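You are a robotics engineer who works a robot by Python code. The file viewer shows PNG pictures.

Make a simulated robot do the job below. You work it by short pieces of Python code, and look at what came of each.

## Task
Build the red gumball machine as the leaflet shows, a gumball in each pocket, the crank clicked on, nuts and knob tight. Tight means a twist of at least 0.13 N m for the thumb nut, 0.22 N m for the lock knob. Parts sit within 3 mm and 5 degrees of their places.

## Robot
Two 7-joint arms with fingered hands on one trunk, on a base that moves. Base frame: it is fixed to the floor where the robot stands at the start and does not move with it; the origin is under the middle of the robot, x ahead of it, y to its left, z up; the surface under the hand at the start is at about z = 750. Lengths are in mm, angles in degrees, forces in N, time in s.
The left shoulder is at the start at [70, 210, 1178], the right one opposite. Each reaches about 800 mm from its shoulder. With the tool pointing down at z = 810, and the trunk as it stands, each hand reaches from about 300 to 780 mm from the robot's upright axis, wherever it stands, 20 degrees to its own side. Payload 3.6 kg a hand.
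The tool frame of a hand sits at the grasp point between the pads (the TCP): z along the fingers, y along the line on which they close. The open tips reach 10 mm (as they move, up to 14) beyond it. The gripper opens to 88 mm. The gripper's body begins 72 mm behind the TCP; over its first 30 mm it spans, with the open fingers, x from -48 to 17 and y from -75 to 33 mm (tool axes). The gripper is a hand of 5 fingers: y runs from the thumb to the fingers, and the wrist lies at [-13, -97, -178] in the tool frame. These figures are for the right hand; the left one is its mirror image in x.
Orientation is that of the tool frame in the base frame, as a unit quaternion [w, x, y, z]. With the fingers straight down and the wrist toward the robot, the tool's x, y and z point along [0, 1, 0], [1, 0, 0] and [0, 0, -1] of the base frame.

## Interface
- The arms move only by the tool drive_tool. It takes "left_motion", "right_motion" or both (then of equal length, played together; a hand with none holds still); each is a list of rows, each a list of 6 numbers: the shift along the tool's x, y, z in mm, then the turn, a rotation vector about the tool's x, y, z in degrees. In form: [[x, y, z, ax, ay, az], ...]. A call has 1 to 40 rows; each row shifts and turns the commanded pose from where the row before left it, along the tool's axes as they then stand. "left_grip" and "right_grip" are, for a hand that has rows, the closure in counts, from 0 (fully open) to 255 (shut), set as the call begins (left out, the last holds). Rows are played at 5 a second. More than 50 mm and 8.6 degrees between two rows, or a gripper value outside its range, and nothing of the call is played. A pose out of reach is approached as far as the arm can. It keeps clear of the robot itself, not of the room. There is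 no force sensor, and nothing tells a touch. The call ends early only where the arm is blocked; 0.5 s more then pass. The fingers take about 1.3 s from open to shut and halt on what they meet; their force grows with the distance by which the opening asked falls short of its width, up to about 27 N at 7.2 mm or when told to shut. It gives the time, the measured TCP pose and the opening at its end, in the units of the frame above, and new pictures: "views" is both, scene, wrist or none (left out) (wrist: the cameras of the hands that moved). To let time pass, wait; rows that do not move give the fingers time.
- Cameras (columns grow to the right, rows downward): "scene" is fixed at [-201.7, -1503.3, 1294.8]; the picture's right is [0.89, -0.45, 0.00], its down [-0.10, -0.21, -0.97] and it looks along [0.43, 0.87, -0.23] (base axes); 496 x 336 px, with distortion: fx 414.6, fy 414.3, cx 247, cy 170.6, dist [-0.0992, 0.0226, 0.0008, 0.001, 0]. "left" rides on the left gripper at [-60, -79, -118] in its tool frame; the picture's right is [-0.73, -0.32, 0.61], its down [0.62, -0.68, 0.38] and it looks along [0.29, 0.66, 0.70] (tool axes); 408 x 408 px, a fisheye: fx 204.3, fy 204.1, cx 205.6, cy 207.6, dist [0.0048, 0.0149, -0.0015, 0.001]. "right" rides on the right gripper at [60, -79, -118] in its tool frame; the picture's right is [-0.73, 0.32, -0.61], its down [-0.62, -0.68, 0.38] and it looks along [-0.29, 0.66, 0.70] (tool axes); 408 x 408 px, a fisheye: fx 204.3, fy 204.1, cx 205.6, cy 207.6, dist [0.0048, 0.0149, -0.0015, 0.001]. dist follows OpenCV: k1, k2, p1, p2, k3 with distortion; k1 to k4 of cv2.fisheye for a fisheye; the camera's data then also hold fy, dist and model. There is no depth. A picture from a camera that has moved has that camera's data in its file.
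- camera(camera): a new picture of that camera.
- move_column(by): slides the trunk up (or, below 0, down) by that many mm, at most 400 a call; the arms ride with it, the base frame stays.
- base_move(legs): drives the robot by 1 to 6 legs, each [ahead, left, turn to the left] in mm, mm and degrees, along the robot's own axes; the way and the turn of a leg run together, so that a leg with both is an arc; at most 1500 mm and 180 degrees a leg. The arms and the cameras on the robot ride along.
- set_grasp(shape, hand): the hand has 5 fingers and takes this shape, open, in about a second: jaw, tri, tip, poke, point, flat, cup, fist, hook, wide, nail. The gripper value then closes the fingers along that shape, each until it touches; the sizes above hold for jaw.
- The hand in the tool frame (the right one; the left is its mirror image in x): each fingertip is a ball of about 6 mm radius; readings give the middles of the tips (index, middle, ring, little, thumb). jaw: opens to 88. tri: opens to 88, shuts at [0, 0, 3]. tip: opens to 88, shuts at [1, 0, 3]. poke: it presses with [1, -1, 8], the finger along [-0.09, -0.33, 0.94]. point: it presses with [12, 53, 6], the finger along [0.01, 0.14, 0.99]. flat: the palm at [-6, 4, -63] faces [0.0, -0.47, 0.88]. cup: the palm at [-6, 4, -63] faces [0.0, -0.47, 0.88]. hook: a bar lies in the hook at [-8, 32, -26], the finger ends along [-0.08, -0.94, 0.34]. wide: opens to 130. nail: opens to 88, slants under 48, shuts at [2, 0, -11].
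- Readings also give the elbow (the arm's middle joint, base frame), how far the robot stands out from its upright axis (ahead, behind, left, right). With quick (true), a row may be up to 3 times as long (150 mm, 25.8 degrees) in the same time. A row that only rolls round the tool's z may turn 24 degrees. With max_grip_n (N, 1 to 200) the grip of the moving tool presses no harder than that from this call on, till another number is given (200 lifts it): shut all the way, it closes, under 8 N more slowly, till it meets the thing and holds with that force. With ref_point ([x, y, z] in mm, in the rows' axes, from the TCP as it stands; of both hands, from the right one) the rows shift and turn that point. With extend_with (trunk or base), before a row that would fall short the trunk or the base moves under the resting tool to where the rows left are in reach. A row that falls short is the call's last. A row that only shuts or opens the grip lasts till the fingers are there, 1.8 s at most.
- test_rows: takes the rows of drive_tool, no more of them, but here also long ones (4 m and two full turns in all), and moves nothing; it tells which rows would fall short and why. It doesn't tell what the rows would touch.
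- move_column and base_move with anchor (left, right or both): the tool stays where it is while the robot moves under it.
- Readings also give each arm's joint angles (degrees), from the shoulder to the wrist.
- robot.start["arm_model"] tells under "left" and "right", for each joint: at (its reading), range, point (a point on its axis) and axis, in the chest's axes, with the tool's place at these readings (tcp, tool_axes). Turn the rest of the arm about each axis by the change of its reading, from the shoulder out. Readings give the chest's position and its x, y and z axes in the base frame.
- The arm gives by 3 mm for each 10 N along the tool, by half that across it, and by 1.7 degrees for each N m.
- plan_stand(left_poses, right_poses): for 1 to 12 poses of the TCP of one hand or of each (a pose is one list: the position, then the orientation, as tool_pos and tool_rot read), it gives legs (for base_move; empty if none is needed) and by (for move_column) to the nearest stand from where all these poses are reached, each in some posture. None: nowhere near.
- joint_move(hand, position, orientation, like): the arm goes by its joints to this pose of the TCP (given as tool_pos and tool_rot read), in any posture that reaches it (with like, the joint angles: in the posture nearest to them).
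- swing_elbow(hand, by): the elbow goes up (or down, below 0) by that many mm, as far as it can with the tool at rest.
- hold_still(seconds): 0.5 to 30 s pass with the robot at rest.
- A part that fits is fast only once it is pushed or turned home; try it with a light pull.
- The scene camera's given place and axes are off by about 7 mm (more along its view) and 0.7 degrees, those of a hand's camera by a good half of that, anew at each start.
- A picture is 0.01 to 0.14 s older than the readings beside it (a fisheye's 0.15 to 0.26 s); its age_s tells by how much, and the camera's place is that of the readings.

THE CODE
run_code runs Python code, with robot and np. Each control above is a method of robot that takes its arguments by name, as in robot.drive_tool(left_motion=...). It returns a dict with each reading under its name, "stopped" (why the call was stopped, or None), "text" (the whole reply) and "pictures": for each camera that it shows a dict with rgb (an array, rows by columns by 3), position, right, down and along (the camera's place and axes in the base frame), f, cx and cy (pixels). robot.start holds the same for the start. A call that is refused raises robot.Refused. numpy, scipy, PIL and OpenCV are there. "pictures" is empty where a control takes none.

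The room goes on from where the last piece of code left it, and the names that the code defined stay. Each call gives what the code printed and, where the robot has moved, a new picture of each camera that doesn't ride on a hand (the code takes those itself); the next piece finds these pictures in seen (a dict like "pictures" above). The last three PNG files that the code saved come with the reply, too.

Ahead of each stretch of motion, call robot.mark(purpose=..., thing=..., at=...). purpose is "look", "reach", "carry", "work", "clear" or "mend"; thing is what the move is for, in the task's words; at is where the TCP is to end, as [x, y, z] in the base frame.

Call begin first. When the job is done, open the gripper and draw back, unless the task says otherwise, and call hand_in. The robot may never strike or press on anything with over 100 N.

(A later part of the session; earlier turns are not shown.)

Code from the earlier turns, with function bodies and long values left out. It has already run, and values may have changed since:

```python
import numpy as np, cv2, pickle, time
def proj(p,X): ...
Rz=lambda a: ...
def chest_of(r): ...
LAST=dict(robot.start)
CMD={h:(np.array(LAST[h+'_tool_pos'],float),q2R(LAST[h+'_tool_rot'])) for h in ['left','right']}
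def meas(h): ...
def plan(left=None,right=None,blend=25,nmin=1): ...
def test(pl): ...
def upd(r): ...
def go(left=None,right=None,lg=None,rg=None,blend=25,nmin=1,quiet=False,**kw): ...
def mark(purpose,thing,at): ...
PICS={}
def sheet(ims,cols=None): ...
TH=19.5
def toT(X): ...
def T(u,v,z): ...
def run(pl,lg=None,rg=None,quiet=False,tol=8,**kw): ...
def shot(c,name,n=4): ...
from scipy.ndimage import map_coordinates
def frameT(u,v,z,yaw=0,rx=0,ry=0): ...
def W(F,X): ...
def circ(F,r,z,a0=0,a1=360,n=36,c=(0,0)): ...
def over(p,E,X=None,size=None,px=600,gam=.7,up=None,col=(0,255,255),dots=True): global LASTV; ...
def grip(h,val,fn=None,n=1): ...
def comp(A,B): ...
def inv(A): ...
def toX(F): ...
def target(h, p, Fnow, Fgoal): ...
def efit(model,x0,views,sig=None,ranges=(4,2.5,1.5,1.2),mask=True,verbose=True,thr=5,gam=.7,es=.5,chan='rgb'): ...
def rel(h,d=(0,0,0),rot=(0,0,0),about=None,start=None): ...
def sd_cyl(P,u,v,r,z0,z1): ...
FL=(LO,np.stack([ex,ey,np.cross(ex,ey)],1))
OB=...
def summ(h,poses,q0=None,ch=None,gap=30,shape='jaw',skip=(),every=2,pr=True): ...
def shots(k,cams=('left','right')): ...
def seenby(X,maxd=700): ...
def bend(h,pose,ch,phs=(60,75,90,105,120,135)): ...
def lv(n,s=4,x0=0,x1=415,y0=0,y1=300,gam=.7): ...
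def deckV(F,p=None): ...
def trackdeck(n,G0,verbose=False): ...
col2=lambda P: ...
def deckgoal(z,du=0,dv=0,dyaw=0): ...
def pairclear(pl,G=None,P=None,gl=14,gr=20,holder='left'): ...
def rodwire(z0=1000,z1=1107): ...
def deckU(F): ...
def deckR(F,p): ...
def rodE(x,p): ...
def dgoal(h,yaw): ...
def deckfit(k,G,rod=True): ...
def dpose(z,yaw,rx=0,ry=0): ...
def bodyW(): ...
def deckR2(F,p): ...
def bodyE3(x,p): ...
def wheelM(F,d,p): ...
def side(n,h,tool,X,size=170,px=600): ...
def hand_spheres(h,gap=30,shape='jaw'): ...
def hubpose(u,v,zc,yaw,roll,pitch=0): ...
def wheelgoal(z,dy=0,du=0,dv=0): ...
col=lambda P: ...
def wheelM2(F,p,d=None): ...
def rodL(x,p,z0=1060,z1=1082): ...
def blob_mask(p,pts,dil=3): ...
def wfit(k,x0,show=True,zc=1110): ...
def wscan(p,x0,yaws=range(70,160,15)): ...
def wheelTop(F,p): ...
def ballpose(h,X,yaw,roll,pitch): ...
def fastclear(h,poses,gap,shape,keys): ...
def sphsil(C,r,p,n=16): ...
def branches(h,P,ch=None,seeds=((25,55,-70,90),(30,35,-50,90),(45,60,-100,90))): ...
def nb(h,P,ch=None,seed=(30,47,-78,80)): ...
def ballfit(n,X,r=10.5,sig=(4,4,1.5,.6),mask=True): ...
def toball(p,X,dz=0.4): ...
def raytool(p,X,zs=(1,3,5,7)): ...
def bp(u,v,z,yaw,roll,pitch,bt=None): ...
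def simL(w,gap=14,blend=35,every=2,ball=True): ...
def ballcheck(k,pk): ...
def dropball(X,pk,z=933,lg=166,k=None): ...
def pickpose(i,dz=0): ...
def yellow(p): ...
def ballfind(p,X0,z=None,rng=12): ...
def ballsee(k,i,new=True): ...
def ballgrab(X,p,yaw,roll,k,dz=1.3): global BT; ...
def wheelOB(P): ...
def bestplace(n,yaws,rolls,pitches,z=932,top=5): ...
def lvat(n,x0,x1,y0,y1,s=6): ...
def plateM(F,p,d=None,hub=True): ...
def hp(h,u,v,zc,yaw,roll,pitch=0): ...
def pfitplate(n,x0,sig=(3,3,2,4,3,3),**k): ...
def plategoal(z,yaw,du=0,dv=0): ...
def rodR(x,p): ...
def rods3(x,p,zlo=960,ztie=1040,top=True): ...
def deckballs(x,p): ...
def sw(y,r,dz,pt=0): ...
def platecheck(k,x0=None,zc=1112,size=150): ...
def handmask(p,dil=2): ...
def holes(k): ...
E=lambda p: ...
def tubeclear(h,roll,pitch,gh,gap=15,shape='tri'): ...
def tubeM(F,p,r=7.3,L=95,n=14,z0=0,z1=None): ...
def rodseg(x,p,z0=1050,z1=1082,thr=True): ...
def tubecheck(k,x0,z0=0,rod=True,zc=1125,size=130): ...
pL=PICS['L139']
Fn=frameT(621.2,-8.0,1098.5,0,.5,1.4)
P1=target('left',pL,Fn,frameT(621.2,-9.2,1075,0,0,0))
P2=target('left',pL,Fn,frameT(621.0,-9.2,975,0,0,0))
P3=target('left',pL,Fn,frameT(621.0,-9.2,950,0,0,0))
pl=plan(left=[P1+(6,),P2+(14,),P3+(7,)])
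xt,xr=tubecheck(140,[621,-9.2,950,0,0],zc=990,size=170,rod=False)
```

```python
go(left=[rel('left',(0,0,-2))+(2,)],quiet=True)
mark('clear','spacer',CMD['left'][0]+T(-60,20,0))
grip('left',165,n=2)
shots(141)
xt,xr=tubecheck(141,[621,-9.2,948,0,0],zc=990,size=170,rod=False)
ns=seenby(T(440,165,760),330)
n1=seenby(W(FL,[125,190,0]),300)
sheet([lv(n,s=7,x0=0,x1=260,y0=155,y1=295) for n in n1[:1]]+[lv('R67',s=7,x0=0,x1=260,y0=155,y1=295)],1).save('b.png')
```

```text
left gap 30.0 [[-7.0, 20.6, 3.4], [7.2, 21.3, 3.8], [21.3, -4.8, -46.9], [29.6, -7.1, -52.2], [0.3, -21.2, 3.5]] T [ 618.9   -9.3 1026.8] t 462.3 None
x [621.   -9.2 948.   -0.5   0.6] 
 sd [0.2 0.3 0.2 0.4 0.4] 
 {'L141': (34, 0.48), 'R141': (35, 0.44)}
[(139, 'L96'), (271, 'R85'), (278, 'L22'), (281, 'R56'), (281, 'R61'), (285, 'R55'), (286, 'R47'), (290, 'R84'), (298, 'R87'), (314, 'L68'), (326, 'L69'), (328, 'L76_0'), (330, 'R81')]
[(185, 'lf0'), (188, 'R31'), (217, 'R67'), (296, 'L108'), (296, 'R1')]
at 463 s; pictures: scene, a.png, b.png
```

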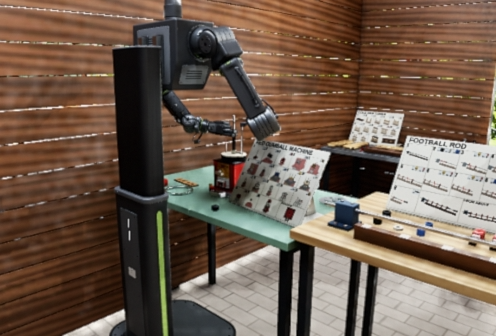

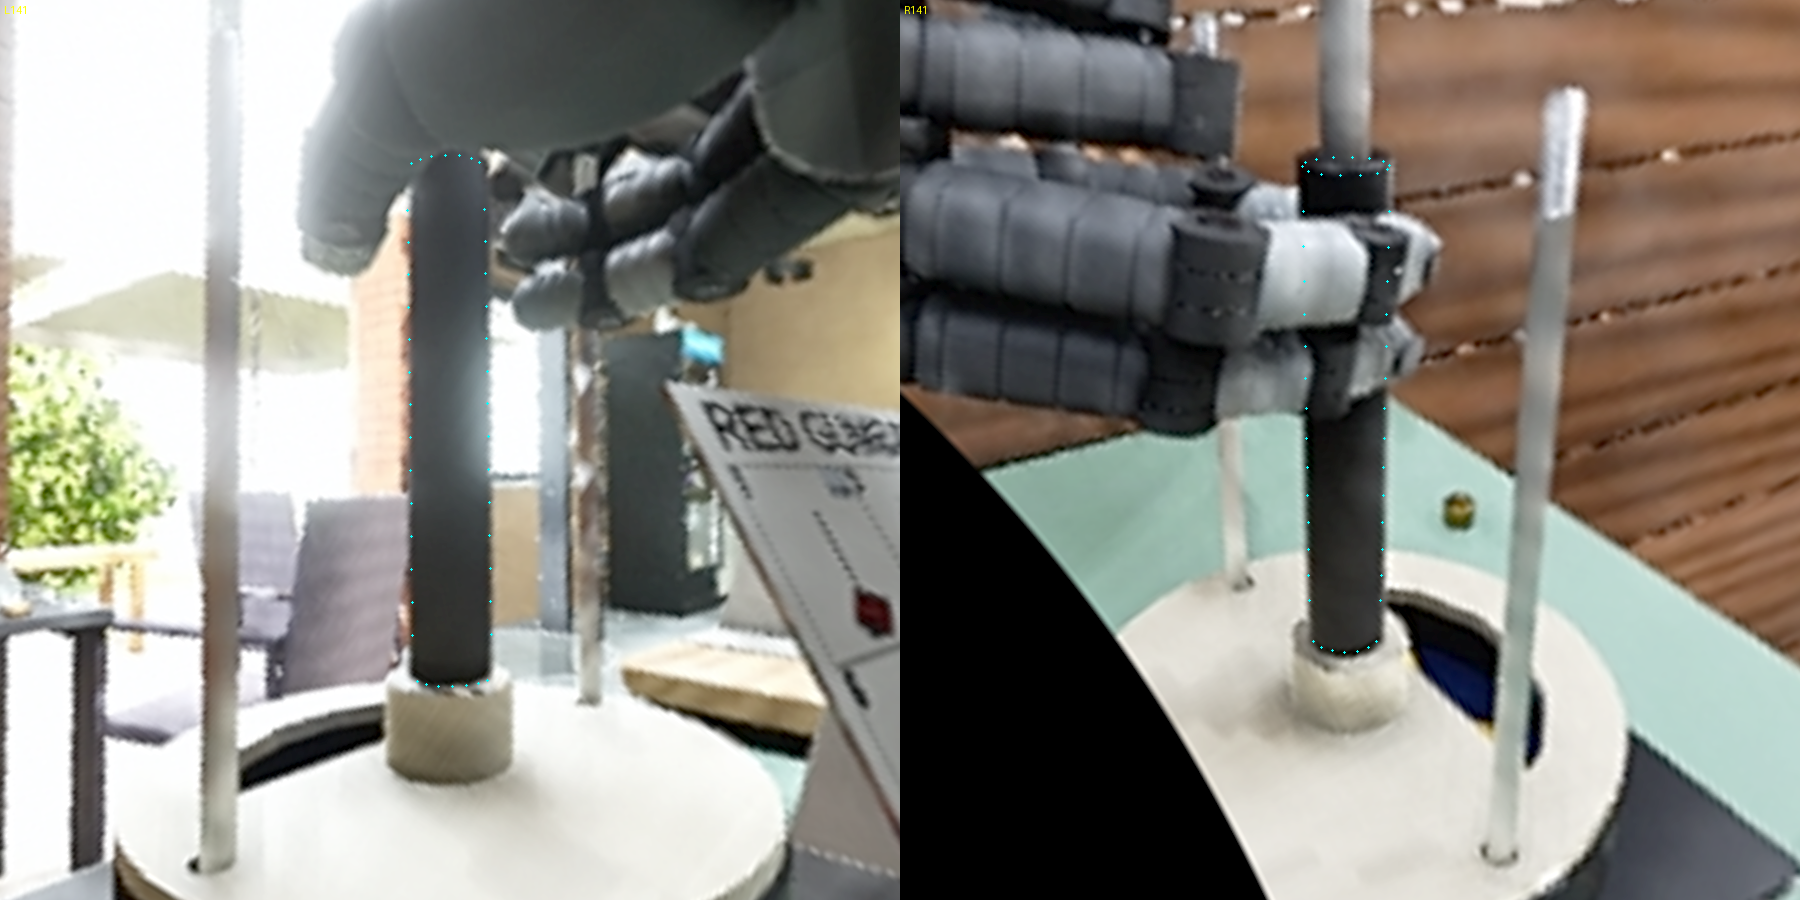

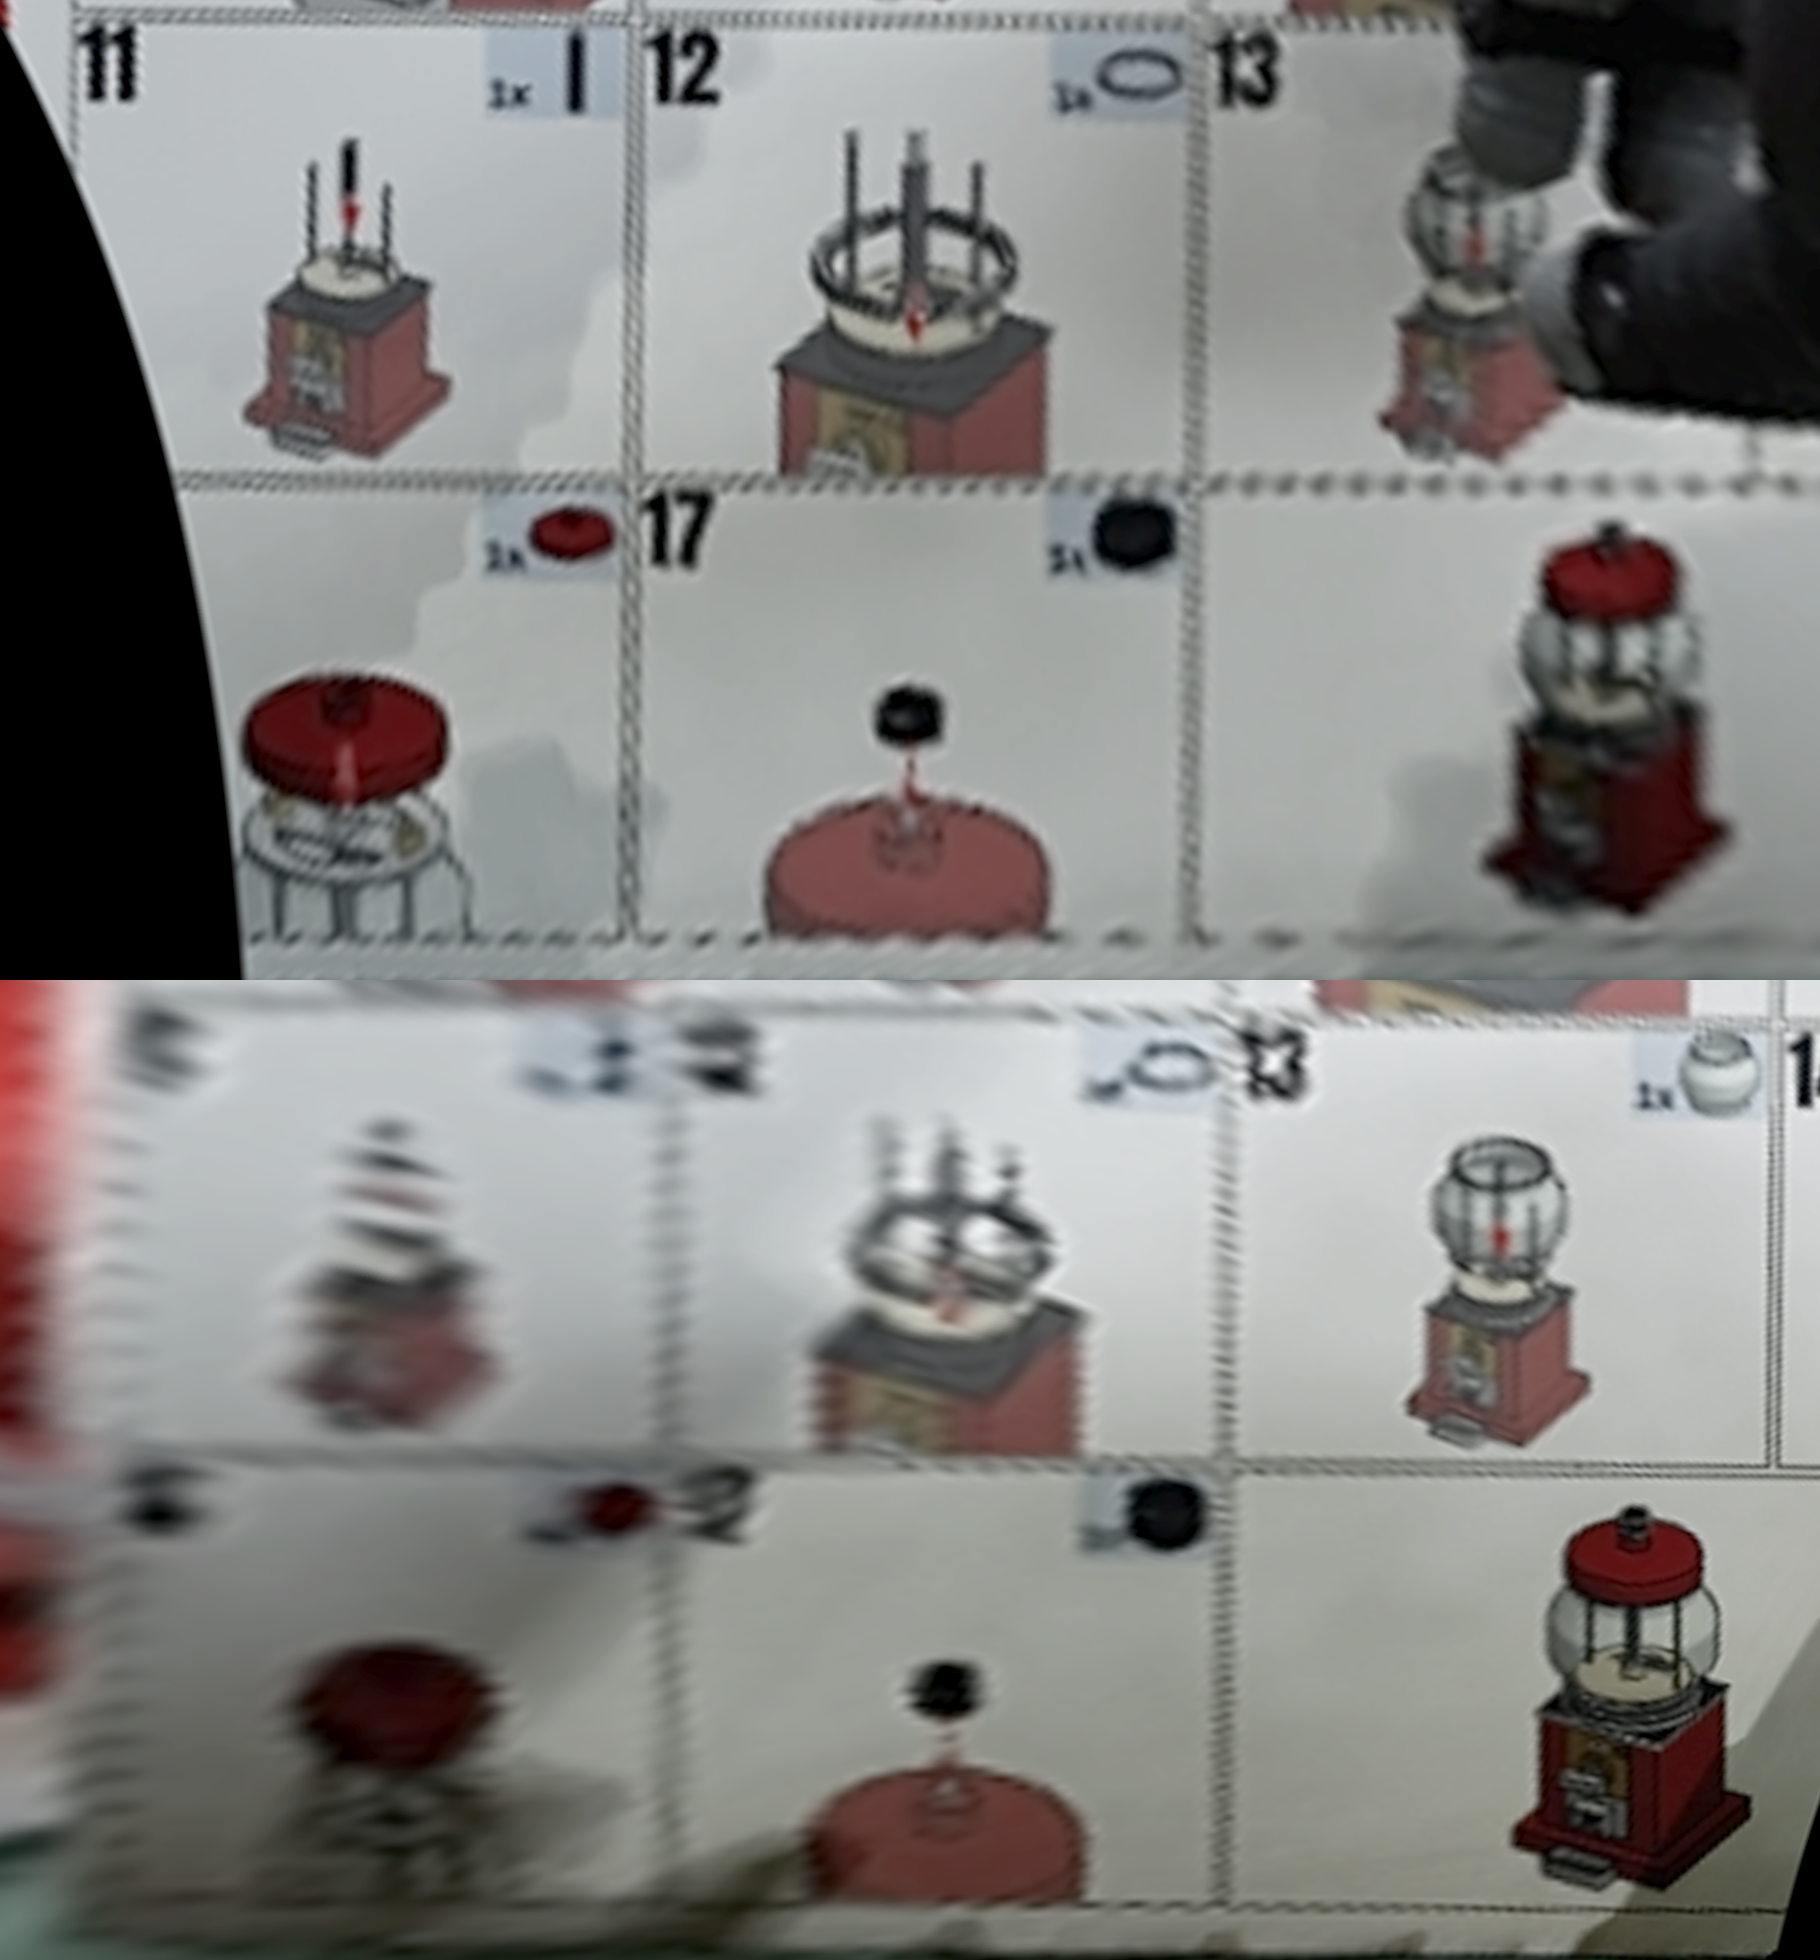

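```python
def ringM(F,p,d=None):
    ro,ri,h=d if d is not None else DR
    c=F[1].T@(p['position']-F[0]); a=np.degrees(np.arctan2(c[1],c[0])); D=np.hypot(c[0],c[1])
    zt,zb=(h,0) if c[2]>h/2 else (0,h)
    E=[circ(F,ro,zt,n=56),circ(F,ri,zt,n=48)]
    if D>ro+5:
        w=np.degrees(np.arccos(ro/D))-8; E+=[circ(F,ro,zb,a-w,a+w,20)]
    w=min(180-np.degrees(np.arccos(min(ri/D,1)))-25,150); E+=[circ(F,ri,zb,a+180-w,a+180+w,24)]
    return E
vs=['L96','R85','L22','R84','R87','L68']
xr_=efit(lambda x,p:ringM(frameT(x[0],x[1],751),p,x[2:]),[440,165,71,60,10],vs,sig=[3,3,2,2,3],ranges=(4,3,2,1.5))
sheet([over(n,ringM(frameT(xr_[0],xr_[1],751),PICS[n],xr_[2:]),px=600,gam=.8) for n in vs],3).save('a.png')
```

```text
x [436.9 170.7  68.5  60.2   9.4] 
 sd [0.1 0.1 0.1 0.1 0.1] 
 {'L96': (59, 0.58), 'R85': (118, 0.42), 'L22': (144, 0.26), 'R84': (137, 0.28), 'R87': (145, 0.31), 'L68': (76, 0.31)}
at 463 s; pictures: a.png
```

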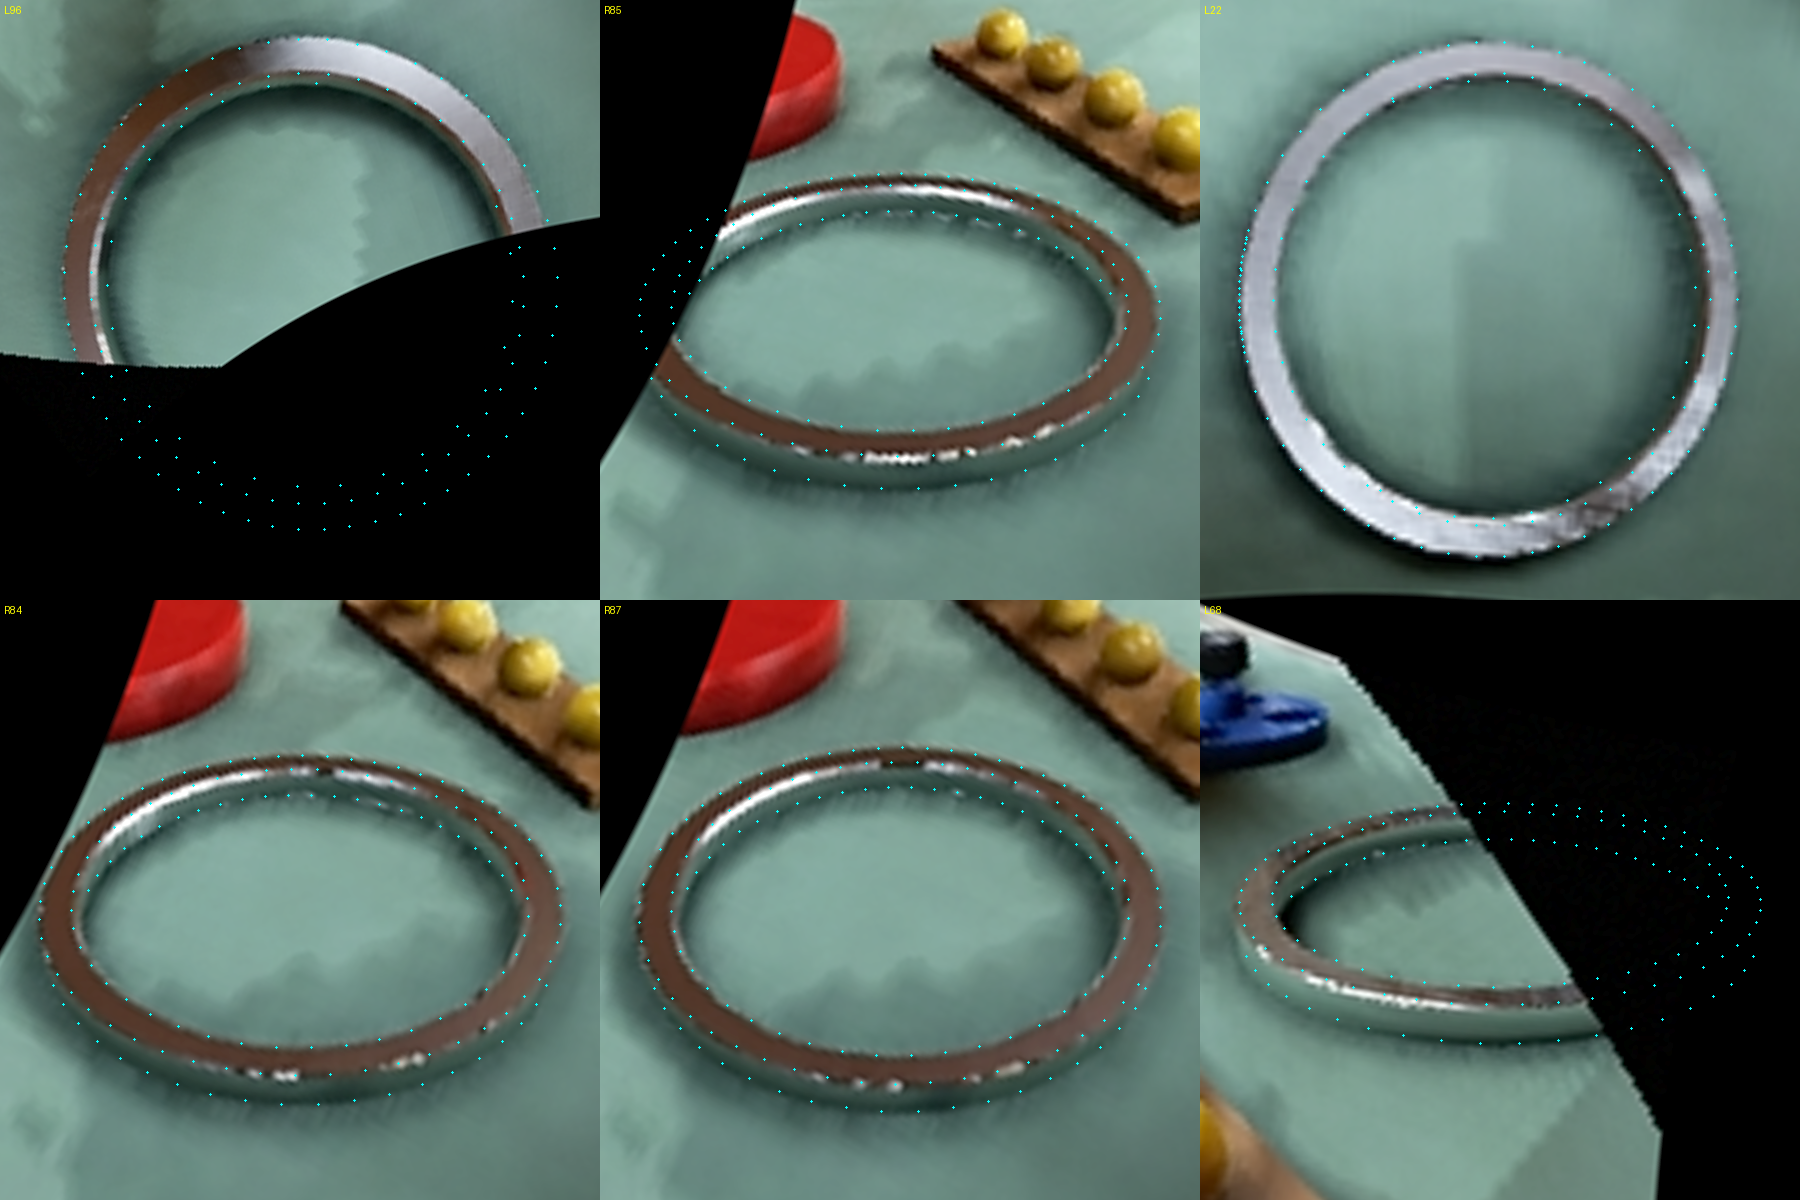

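```python
DR=[68.5,60.0,9.6]; RC=(436.9,170.7)
OB['spacer']=lambda P:sd_cyl(P,621.9,-9.6,7.4,946,1043)
def ringpose(u,v,zb,yaw,pitch=0,roll=0):
    c,s=np.cos(np.radians(yaw)),np.sin(np.radians(yaw)); return hp('left',u-64.2*c,v-64.2*s,zb+6.3,yaw,roll,pitch)
for y in (0,-15,-25,-35,-45):
    print(y,'pick',nb('left',ringpose(*RC,751,y),seed=(10,40,-80,90)),'| high',bend('left',ringpose(622,-9.6,1122,y),chest_of(LAST)),'| low',bend('left',ringpose(622,-9.6,930,y),chest_of(LAST)),fastclear('left',[ringpose(622,-9.6,930,y)],24,'tri',['ties','spacer','rod']).round())
YR=-15
Ph=ringpose(*RC,751+22,YR)
w=[rel('left',(-45,12,0))+(18,),hp('left',500,70,990,-75,55,0)+(32,),hp('left',410,160,880,-35,20,0)+(36,),ringpose(*RC,751+50,YR)+(30,),Ph+(14,)]
pl=simL(w,gap=30,ball=False,blend=40); print(test(pl)[:30])
```

```text
0 pick ((-48, -47, 123), [-1, 52, -84, 91]) | high (72, 252) | low (67, 364) [[27. 18. 21.]]
-15 pick ((-60, -36, 124), [2, 56, -86, 88]) | high (199, 244) | low (56, 359) [[14. 18. 21.]]
-25 pick ((-71, -29, 128), [4, 58, -87, 86]) | high (199, 248) | low (46, 362) [[ 5. 18. 21.]]
-35 pick ((-90, -19, 137), [1, 59, -80, 83]) | high (37, 260) | low (35, 370) [[-3. 18. 21.]]
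-45 pick ((-110, -18, 155), [10, 60, -91, 80]) | high (27, 278) | low (23, 383) [[-9. 18. 21.]]
22 rows
left
[[  61.1   50.8 -124.9  110.5  -89.1  -44.2   61.9    0.2  429.6  337.3 1276.5]
 [  58.7   54.1 -126.3  114.8  -90.   -46.2   58.2    0.   412.6  349.4 1275.7]
 [  53.4   57.8 -125.4  122.2  -75.3  -50.2   48.4    0.   388.7  361.8 1271.1]
 [  49.4   59.8 -125.1  127.8  -62.4  -57.    43.     0.   373.5  367.8 1267.3]
 [  45.    60.9 -123.9  130.1  -54.2  -63.    45.4    0.   360.2  371.1 1262.1]
 [  40.2   62.1 -122.3  128.   -51.3  -64.8   56.5    0.   346.4  374.2 1257.5]
 [  36.8   63.3 -121.   125.2  -47.5  -64.4   68.5    0.   335.3  377.6 1256.8]
 [  34.2   64.7 -119.9  121.6  -43.2  -61.3   80.9    0.   326.   381.2 1258.5]
 [  30.5   64.6 -118.3  114.5  -44.4  -55.6   98.4    0.   318.1  380.9 1253.9]
 [  25.9   63.1 -116.3  105.   -49.7  -49.4  119.8    0.   310.7  376.3 1242.4]
 [  23.2   58.9 -115.3   96.4  -53.1  -47.2  129.3    0.   311.1  363.9 1222.9]
 [  22.7   57.8 -115.2   94.6  -53.6  -47.   130.3    0.1  311.7  360.4 1218. ]]
[((9, 0), 'spacer'), ((12, 0), 'rod'), ((12, 21), 'ring'), ((14, 0), 'ties'), ((23, 21), 'table')]
hands (98, 999)
22 rows: every row is in reach
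left fingertips at the last pose, as now bent (base frame): [[312.0, 298.0, 777.0], [311.0, 313.0, 777.0], [283.0, 324.0, 827.0], [281.0, 333.0, 832.0], [269.0, 302.0, 777.0]]
every row is in reach
left fin
at 463 s; pictures: scene
```

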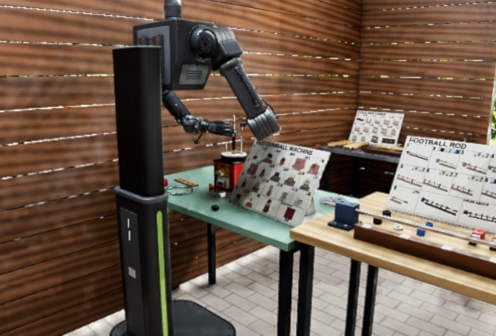

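```python
mark('reach','ring',ringpose(*RC,751,YR)[0])
run(pl,lg=172)
shots(142,('left',)); pL=PICS['L142']
def ringfit(vs,x0,sig=(3,3,2,4,4),**k):
    return efit(lambda x,p:ringM(frameT(x[0],x[1],x[2],0,x[3],x[4]),p),x0,vs,sig=sig,**k)
xg=efit(lambda x,p:ringM(frameT(x[0],x[1],x[2]),p,x[3:]),[RC[0],RC[1],751]+DR,['L142'],sig=[3,3,1,.5,.5,1],ranges=(4,3,2,1.5))
over(pL,ringM(frameT(*xg[:3]),pL,xg[3:]),px=1000,gam=.8).save('a.png'); print(LAST['left_fingertips'])
```

```text
left T [374.7 189.  779.8] errT [-0.2  1.7 -2.5] rerr [ 0.4 -0.2 -0.1] gap 28.6 
   q [20.0, 58.1, -111.5, 94.4, -53.8, -46.3, 128.4] elbowT [ 303.   365.4 1217.9]
t 467.7 chestT [ 182.8  -93.6 1393.3] stopped None
x [437.1 171.1 750.8  68.5  59.8   9.5] 
 sd [0.7 0.3 0.7 0.3 0.3 0.4] 
 {'L142': (74, 0.13)}
[[-7.2, 19.7, 3.5], [8.2, 19.6, 3.5], [21.1, -6.0, -47.2], [31.1, -7.3, -51.9], [-0.2, -21.2, 2.8]]
at 468 s; pictures: scene, a.png
```

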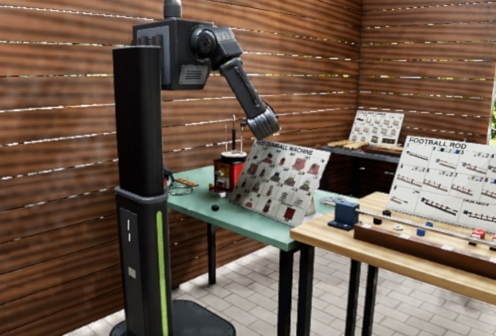

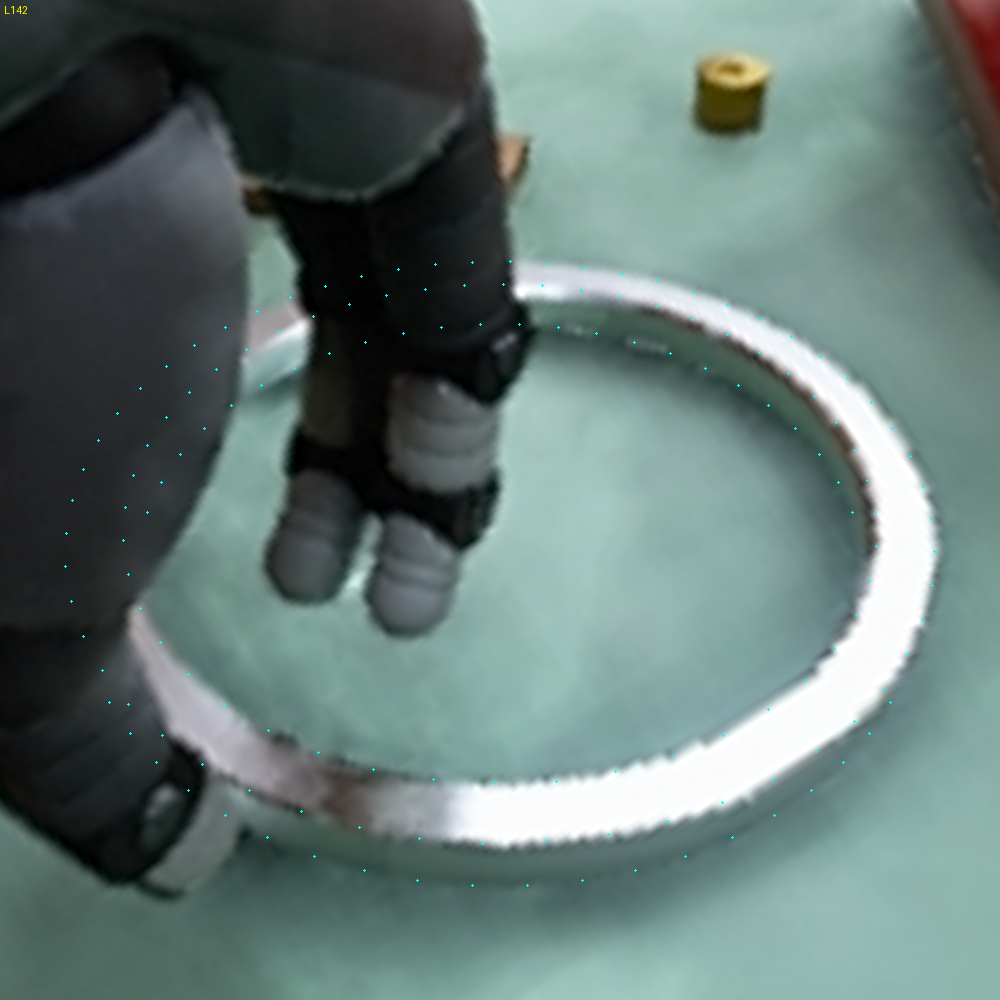

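```python
DR=[68.5,59.8,9.6]
P=ringpose(xg[0],xg[1],750.4,YR,pitch=-2); off=pL['cmd'][0]-pL['toolb'][0]
go(left=[(P[0]+off+P[1]@np.array([0,.6,0]),P[1],6)])
print([toT(W(meas('left'),t)).round(1) for t in np.array(LAST['left_fingertips'])[[0,1,4]]])
grip('left',255,18,n=3)
shots(143,('left',)); pL=PICS['L143']
xg2=ringfit(['L143'],list(xg[:3])+[0,0],ranges=(5,3,2,1.5))
Fg=frameT(*xg2[:3],0,*xg2[3:]); tp=[Fg[1].T@(W(pL['toolb'],t)-Fg[0]) for t in np.array(LAST['left_fingertips'])[[0,1,4]]]; print([(round(np.hypot(*t[:2]),1),round(t[2],1)) for t in tp])
over(pL,ringM(Fg,pL),px=900,gam=.8).save('a.png')
```

```text
left T [376.6 188.9 760.7] errT [ 1.4  2.5 -0.9] rerr [ 0.4 -0.1 -0. ] gap 28.9 
   q [18.6, 54.1, -112.3, 87.4, -58.3, -47.2, 134.8] elbowT [ 302.9  348.9 1199.5]
t 469.8 chestT [ 182.9  -94.5 1395. ] stopped None
[array([393.8, 176.9, 757.8]), array([397.7, 191.8, 757.9]), array([356.4, 194.3, 758. ])]
left gap 2.3 [[-8.2, 6.3, 3.7], [7.8, 6.5, 2.4], [21.2, -5.6, -52.3], [30.0, -5.7, -57.9], [0.4, -8.9, 2.5]] T [376.7 189.1 760.4] t 472.0 None
x [436.  170.4 749.9  -0.4  -0.2] 
 sd [1.2 0.4 1.1 0.4 0.3] 
 {'L143': (70, 0.15)}
[(np.float64(56.9), np.float64(7.2)), (np.float64(57.3), np.float64(8.7)), (np.float64(71.8), np.float64(8.0))]
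at 473 s; pictures: scene, a.png
```

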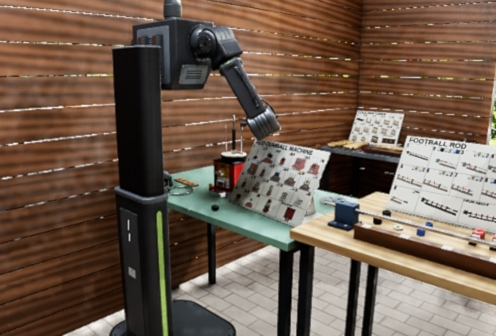

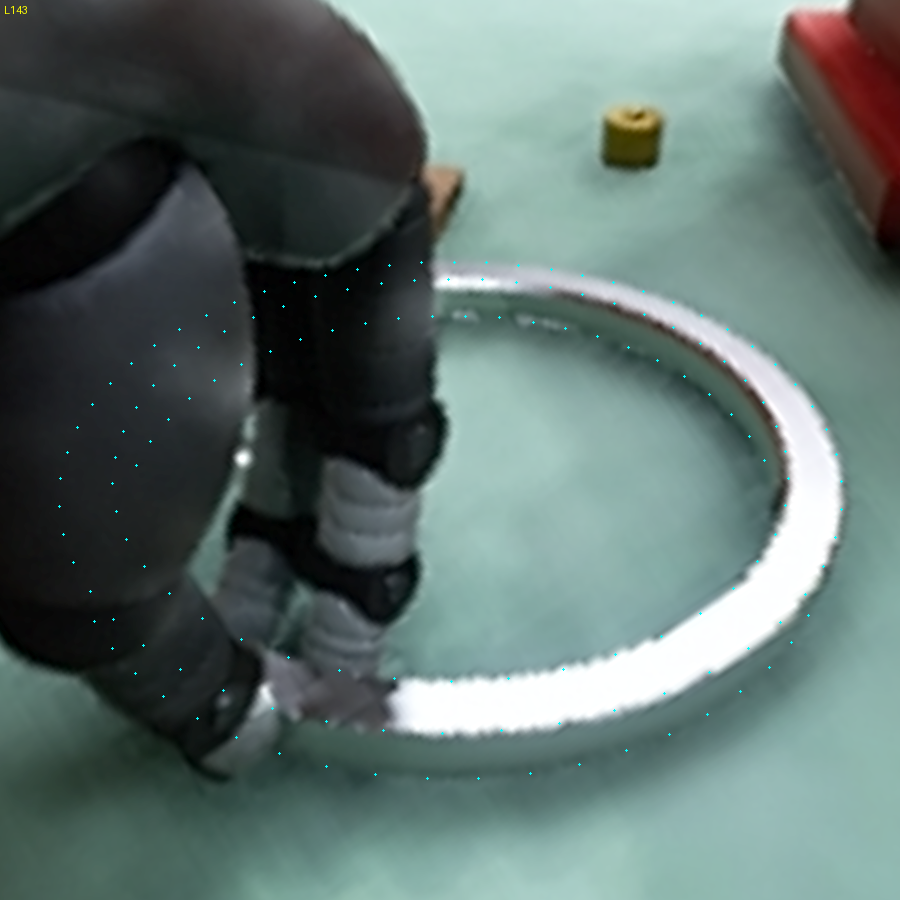

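```python
OB.pop('ring',None)
GR=comp(inv(pL['toolb']),Fg)
mark('carry','ring',ringpose(622,-9.6,930,-10)[0])
go(left=[rel('left',(0,0,32))+(7,)])
shots(144,('left',)); pL=PICS['L144']
def ringsee(vs,x0=None,**k):
    p=PICS[vs[0]] if isinstance(vs[0],str) else vs[0]
    if x0 is None: a=toX(comp(p['toolb'],GR)); n_=comp(p['toolb'],GR)[1][:,2]@Rz(TH); x0=list(a[:3])+[-np.degrees(np.arcsin(n_[1])),np.degrees(np.arcsin(n_[0]))]
    x=ringfit(vs,x0,**k); Fg=frameT(*x[:3],0,*x[3:])
    tp=[Fg[1].T@(W(p['toolb'],t)-Fg[0]) for t in np.array(LAST['left_fingertips'])[[0,1,4]]]; print([(round(float(np.hypot(*t[:2])),1),round(float(t[2]),1)) for t in tp])
    return x,Fg
sheet([over(pL,ringM(comp(pL['toolb'],GR),pL),px=900,gam=.8)]).save('a.png'); print(LAST['left_fingertips'])
```

```text
left T [375.6 187.6 792.1] errT [ 0.4  1.1 -1.5] rerr [ 0.3 -0.3 -0. ] gap 0.3 
   q [19.7, 59.4, -111.8, 96.3, -56.2, -48.1, 129.5] elbowT [ 301.4  366.  1222.3]
t 474.4 chestT [ 182.4  -93.6 1396. ] stopped None
[[-8.7, -1.3, 0.6], [8.1, -4.0, -0.7], [20.2, -4.9, -50.7], [29.4, -6.3, -55.8], [-1.7, 9.1, -3.2]]
at 475 s; pictures: scene, a.png
```

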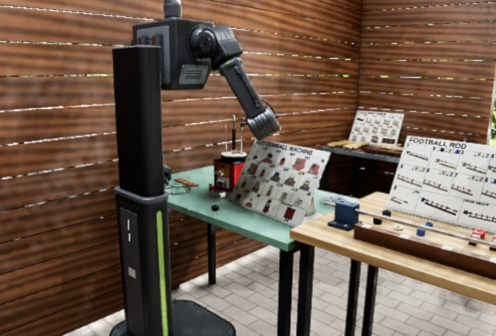

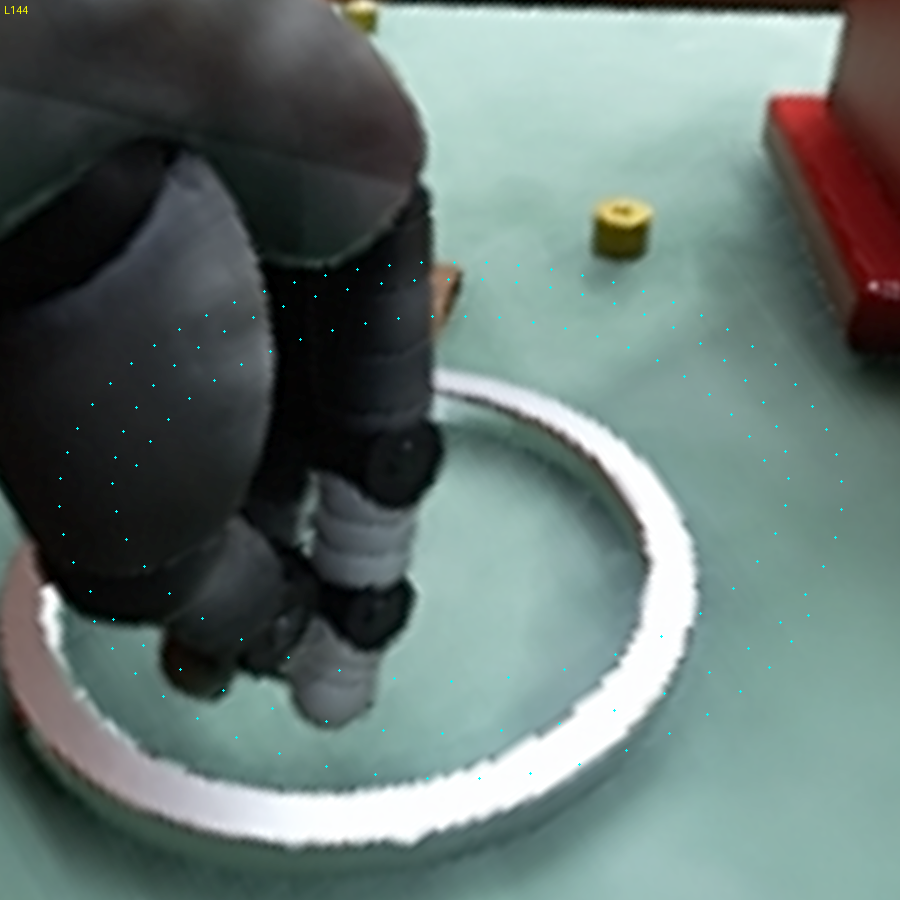

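```python
q=dict(pL); q['mask']=handmask(pL)
xg=efit(lambda x,p:ringM(frameT(x[0],x[1],x[2]),p),[436,170.4,751],[q],sig=[6,6,1],ranges=(8,5,3,2,1.5))
over(pL,ringM(frameT(*xg[:3]),pL),px=800,gam=.8).save('a.png')
```

```text
x [433.4 180.9 750.6] 
 sd [0.6 0.3 0.6] 
 {'L144': (42, 0.41)}
at 475 s; pictures: a.png
```

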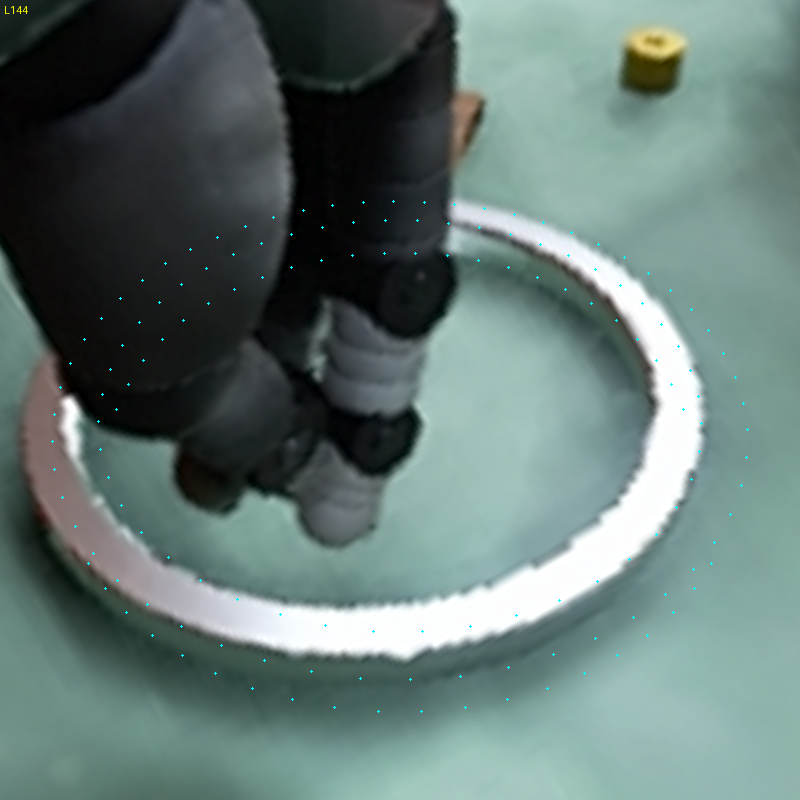

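```python
shot('left','L145'); pL=PICS['L145']; q=dict(pL); q['mask']=handmask(pL)
best=None
for u0 in (425,433,441):
    for v0 in (183,190,197):
        x=efit(lambda x,p:ringM(frameT(x[0],x[1],x[2]),p)[:2],[u0,v0,750.6],[q],sig=[6,6,.3],ranges=(5,3,2,1.5),verbose=False)
        uv=proj(pL,circ(frameT(*x),64,9.6,n=60)); s=map_coordinates(pL['rgb'][...,0].astype(float),[uv[:,1],uv[:,0]],order=1).mean()
        if best is None or s>best[0]: best=(s,x)
xg=ringfit([q],list(best[1])+[0,0],sig=(3,3,1,2,2),ranges=(3,2,1.5))
over(pL,ringM(frameT(*xg[:3],0,*xg[3:]),pL),px=800,gam=.8).save('a.png')
```

```text
x [436.3 189.7 750.6   0.2  -0. ] 
 sd [0.8 0.2 0.8 0.4 0.3] 
 {'L145': (70, 0.11)}
at 475 s; pictures: a.png
```

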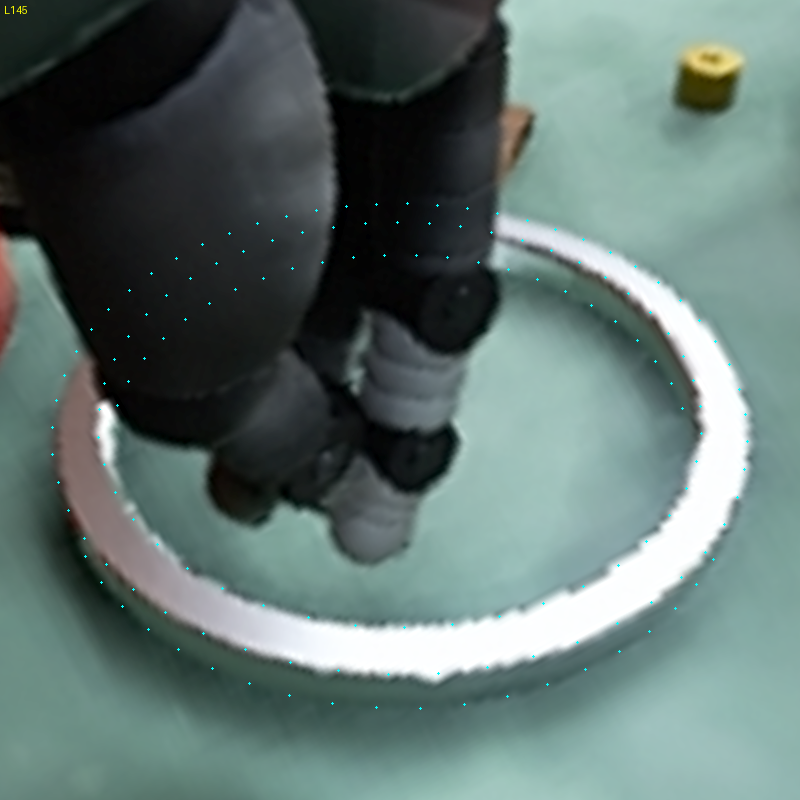

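```python
mark('mend','ring',ringpose(xg[0],xg[1],750,YR)[0])
off=pL['cmd'][0]-pL['toolb'][0]
def rp_(zb): P=ringpose(xg[0],xg[1],zb,YR,pitch=-2); return (P[0]+off+P[1]@np.array([0,.6,0]),P[1])
go(left=[rp_(770)+(7,),rp_(755)+(6,),rp_(746.8)+(3,)],lg=180,blend=5)
shots(146,('left',)); pL=PICS['L146']
x,Fg=ringsee(['L146'],[xg[0],xg[1],750.6,0,0],sig=(3,3,1.5,.1,.1))
print([toT(W(meas('left'),t)).round(1) for t in np.array(LAST['left_fingertips'])[[0,1,4]]],LAST['left_fingertips'])
over(pL,ringM(Fg,pL),X=CMD['left'][0],size=70,px=800,gam=.6).save('a.png')
```

```text
left T [375.2 206.2 759.7] errT [0.3 1.2 1.1] rerr [ 0.3  0.3 -0. ] gap 27.5 
   q [19.0, 55.7, -112.8, 86.2, -60.8, -45.7, 138.1] elbowT [ 303.5  354.9 1203.6]
t 477.5 chestT [ 183.2  -94.1 1393.7] stopped None
x [436.2 189.7 750.6  -0.    0. ] 
 sd [0.6 0.2 0.5 0.1 0.1] 
 {'L146': (69, 0.14)}
[(45.5, 8.7), (45.7, 7.6), (82.8, 6.8)]
[array([391.2, 193.3, 759.6]), array([394.5, 206.9, 758.4]), array([356.4, 209.7, 757.7])] [[-7.0, 19.0, 1.9], [7.0, 18.6, 3.1], [21.7, -6.2, -47.5], [30.5, -6.9, -52.3], [-0.3, -18.9, 2.8]]
at 478 s; pictures: scene, a.png
```

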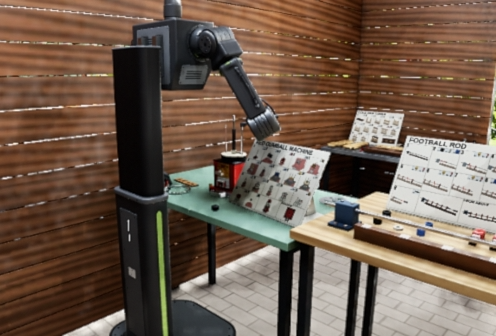

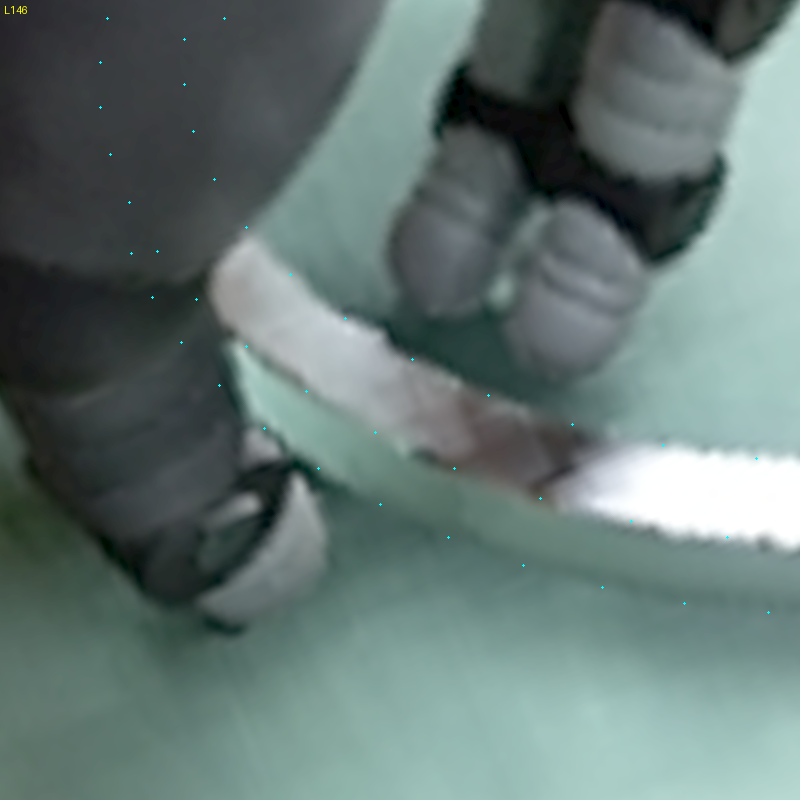

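```python
go(left=[rel('left',(0,0,16))+(8,)],quiet=True)
upd(robot.set_grasp(shape='nail',hand='left')); print(LAST['left_fingertips'],LAST['left_finger_gap'])
grip('left',196,n=2)
shots(147,('left',)); pL=PICS['L147']
x,Fg=ringsee(['L147'],[xg[0],xg[1],750.6,0,0],sig=(3,3,1.5,.1,.1))
tips=[W(pL['toolb'],t) for t in np.array(LAST['left_fingertips'])[[0,4]]]; print([toT(t).round(1) for t in tips])
over(pL,ringM(Fg,pL)+[sphsil(t,6,pL,12) for t in tips],X=CMD['left'][0],size=80,px=900,gam=.6).save('a.png')
```

```text
[[-3.2, 48.1, 3.1], [7.8, -3.0, -38.5], [21.7, -6.2, -47.5], [30.5, -6.9, -52.3], [-0.4, -49.4, 1.6]] 80.9
left gap 19.5 [[-1.3, 15.6, -9.9], [7.0, -3.0, -39.6], [20.8, -6.9, -45.7], [30.5, -6.9, -52.3], [-0.6, -17.2, -10.7]] T [374.7 206.4 772.7] t 482.1 None
x [436.  190.3 750.3  -0.    0. ] 
 sd [0.5 0.2 0.5 0.1 0.1] 
 {'L147': (73, 0.12)}
[(48.5, 32.7), (68.4, 61.8), (81.3, 32.4)]
[array([388.8, 201.6, 783. ]), array([357.3, 210.7, 782.7])]
at 483 s; pictures: scene, a.png
```

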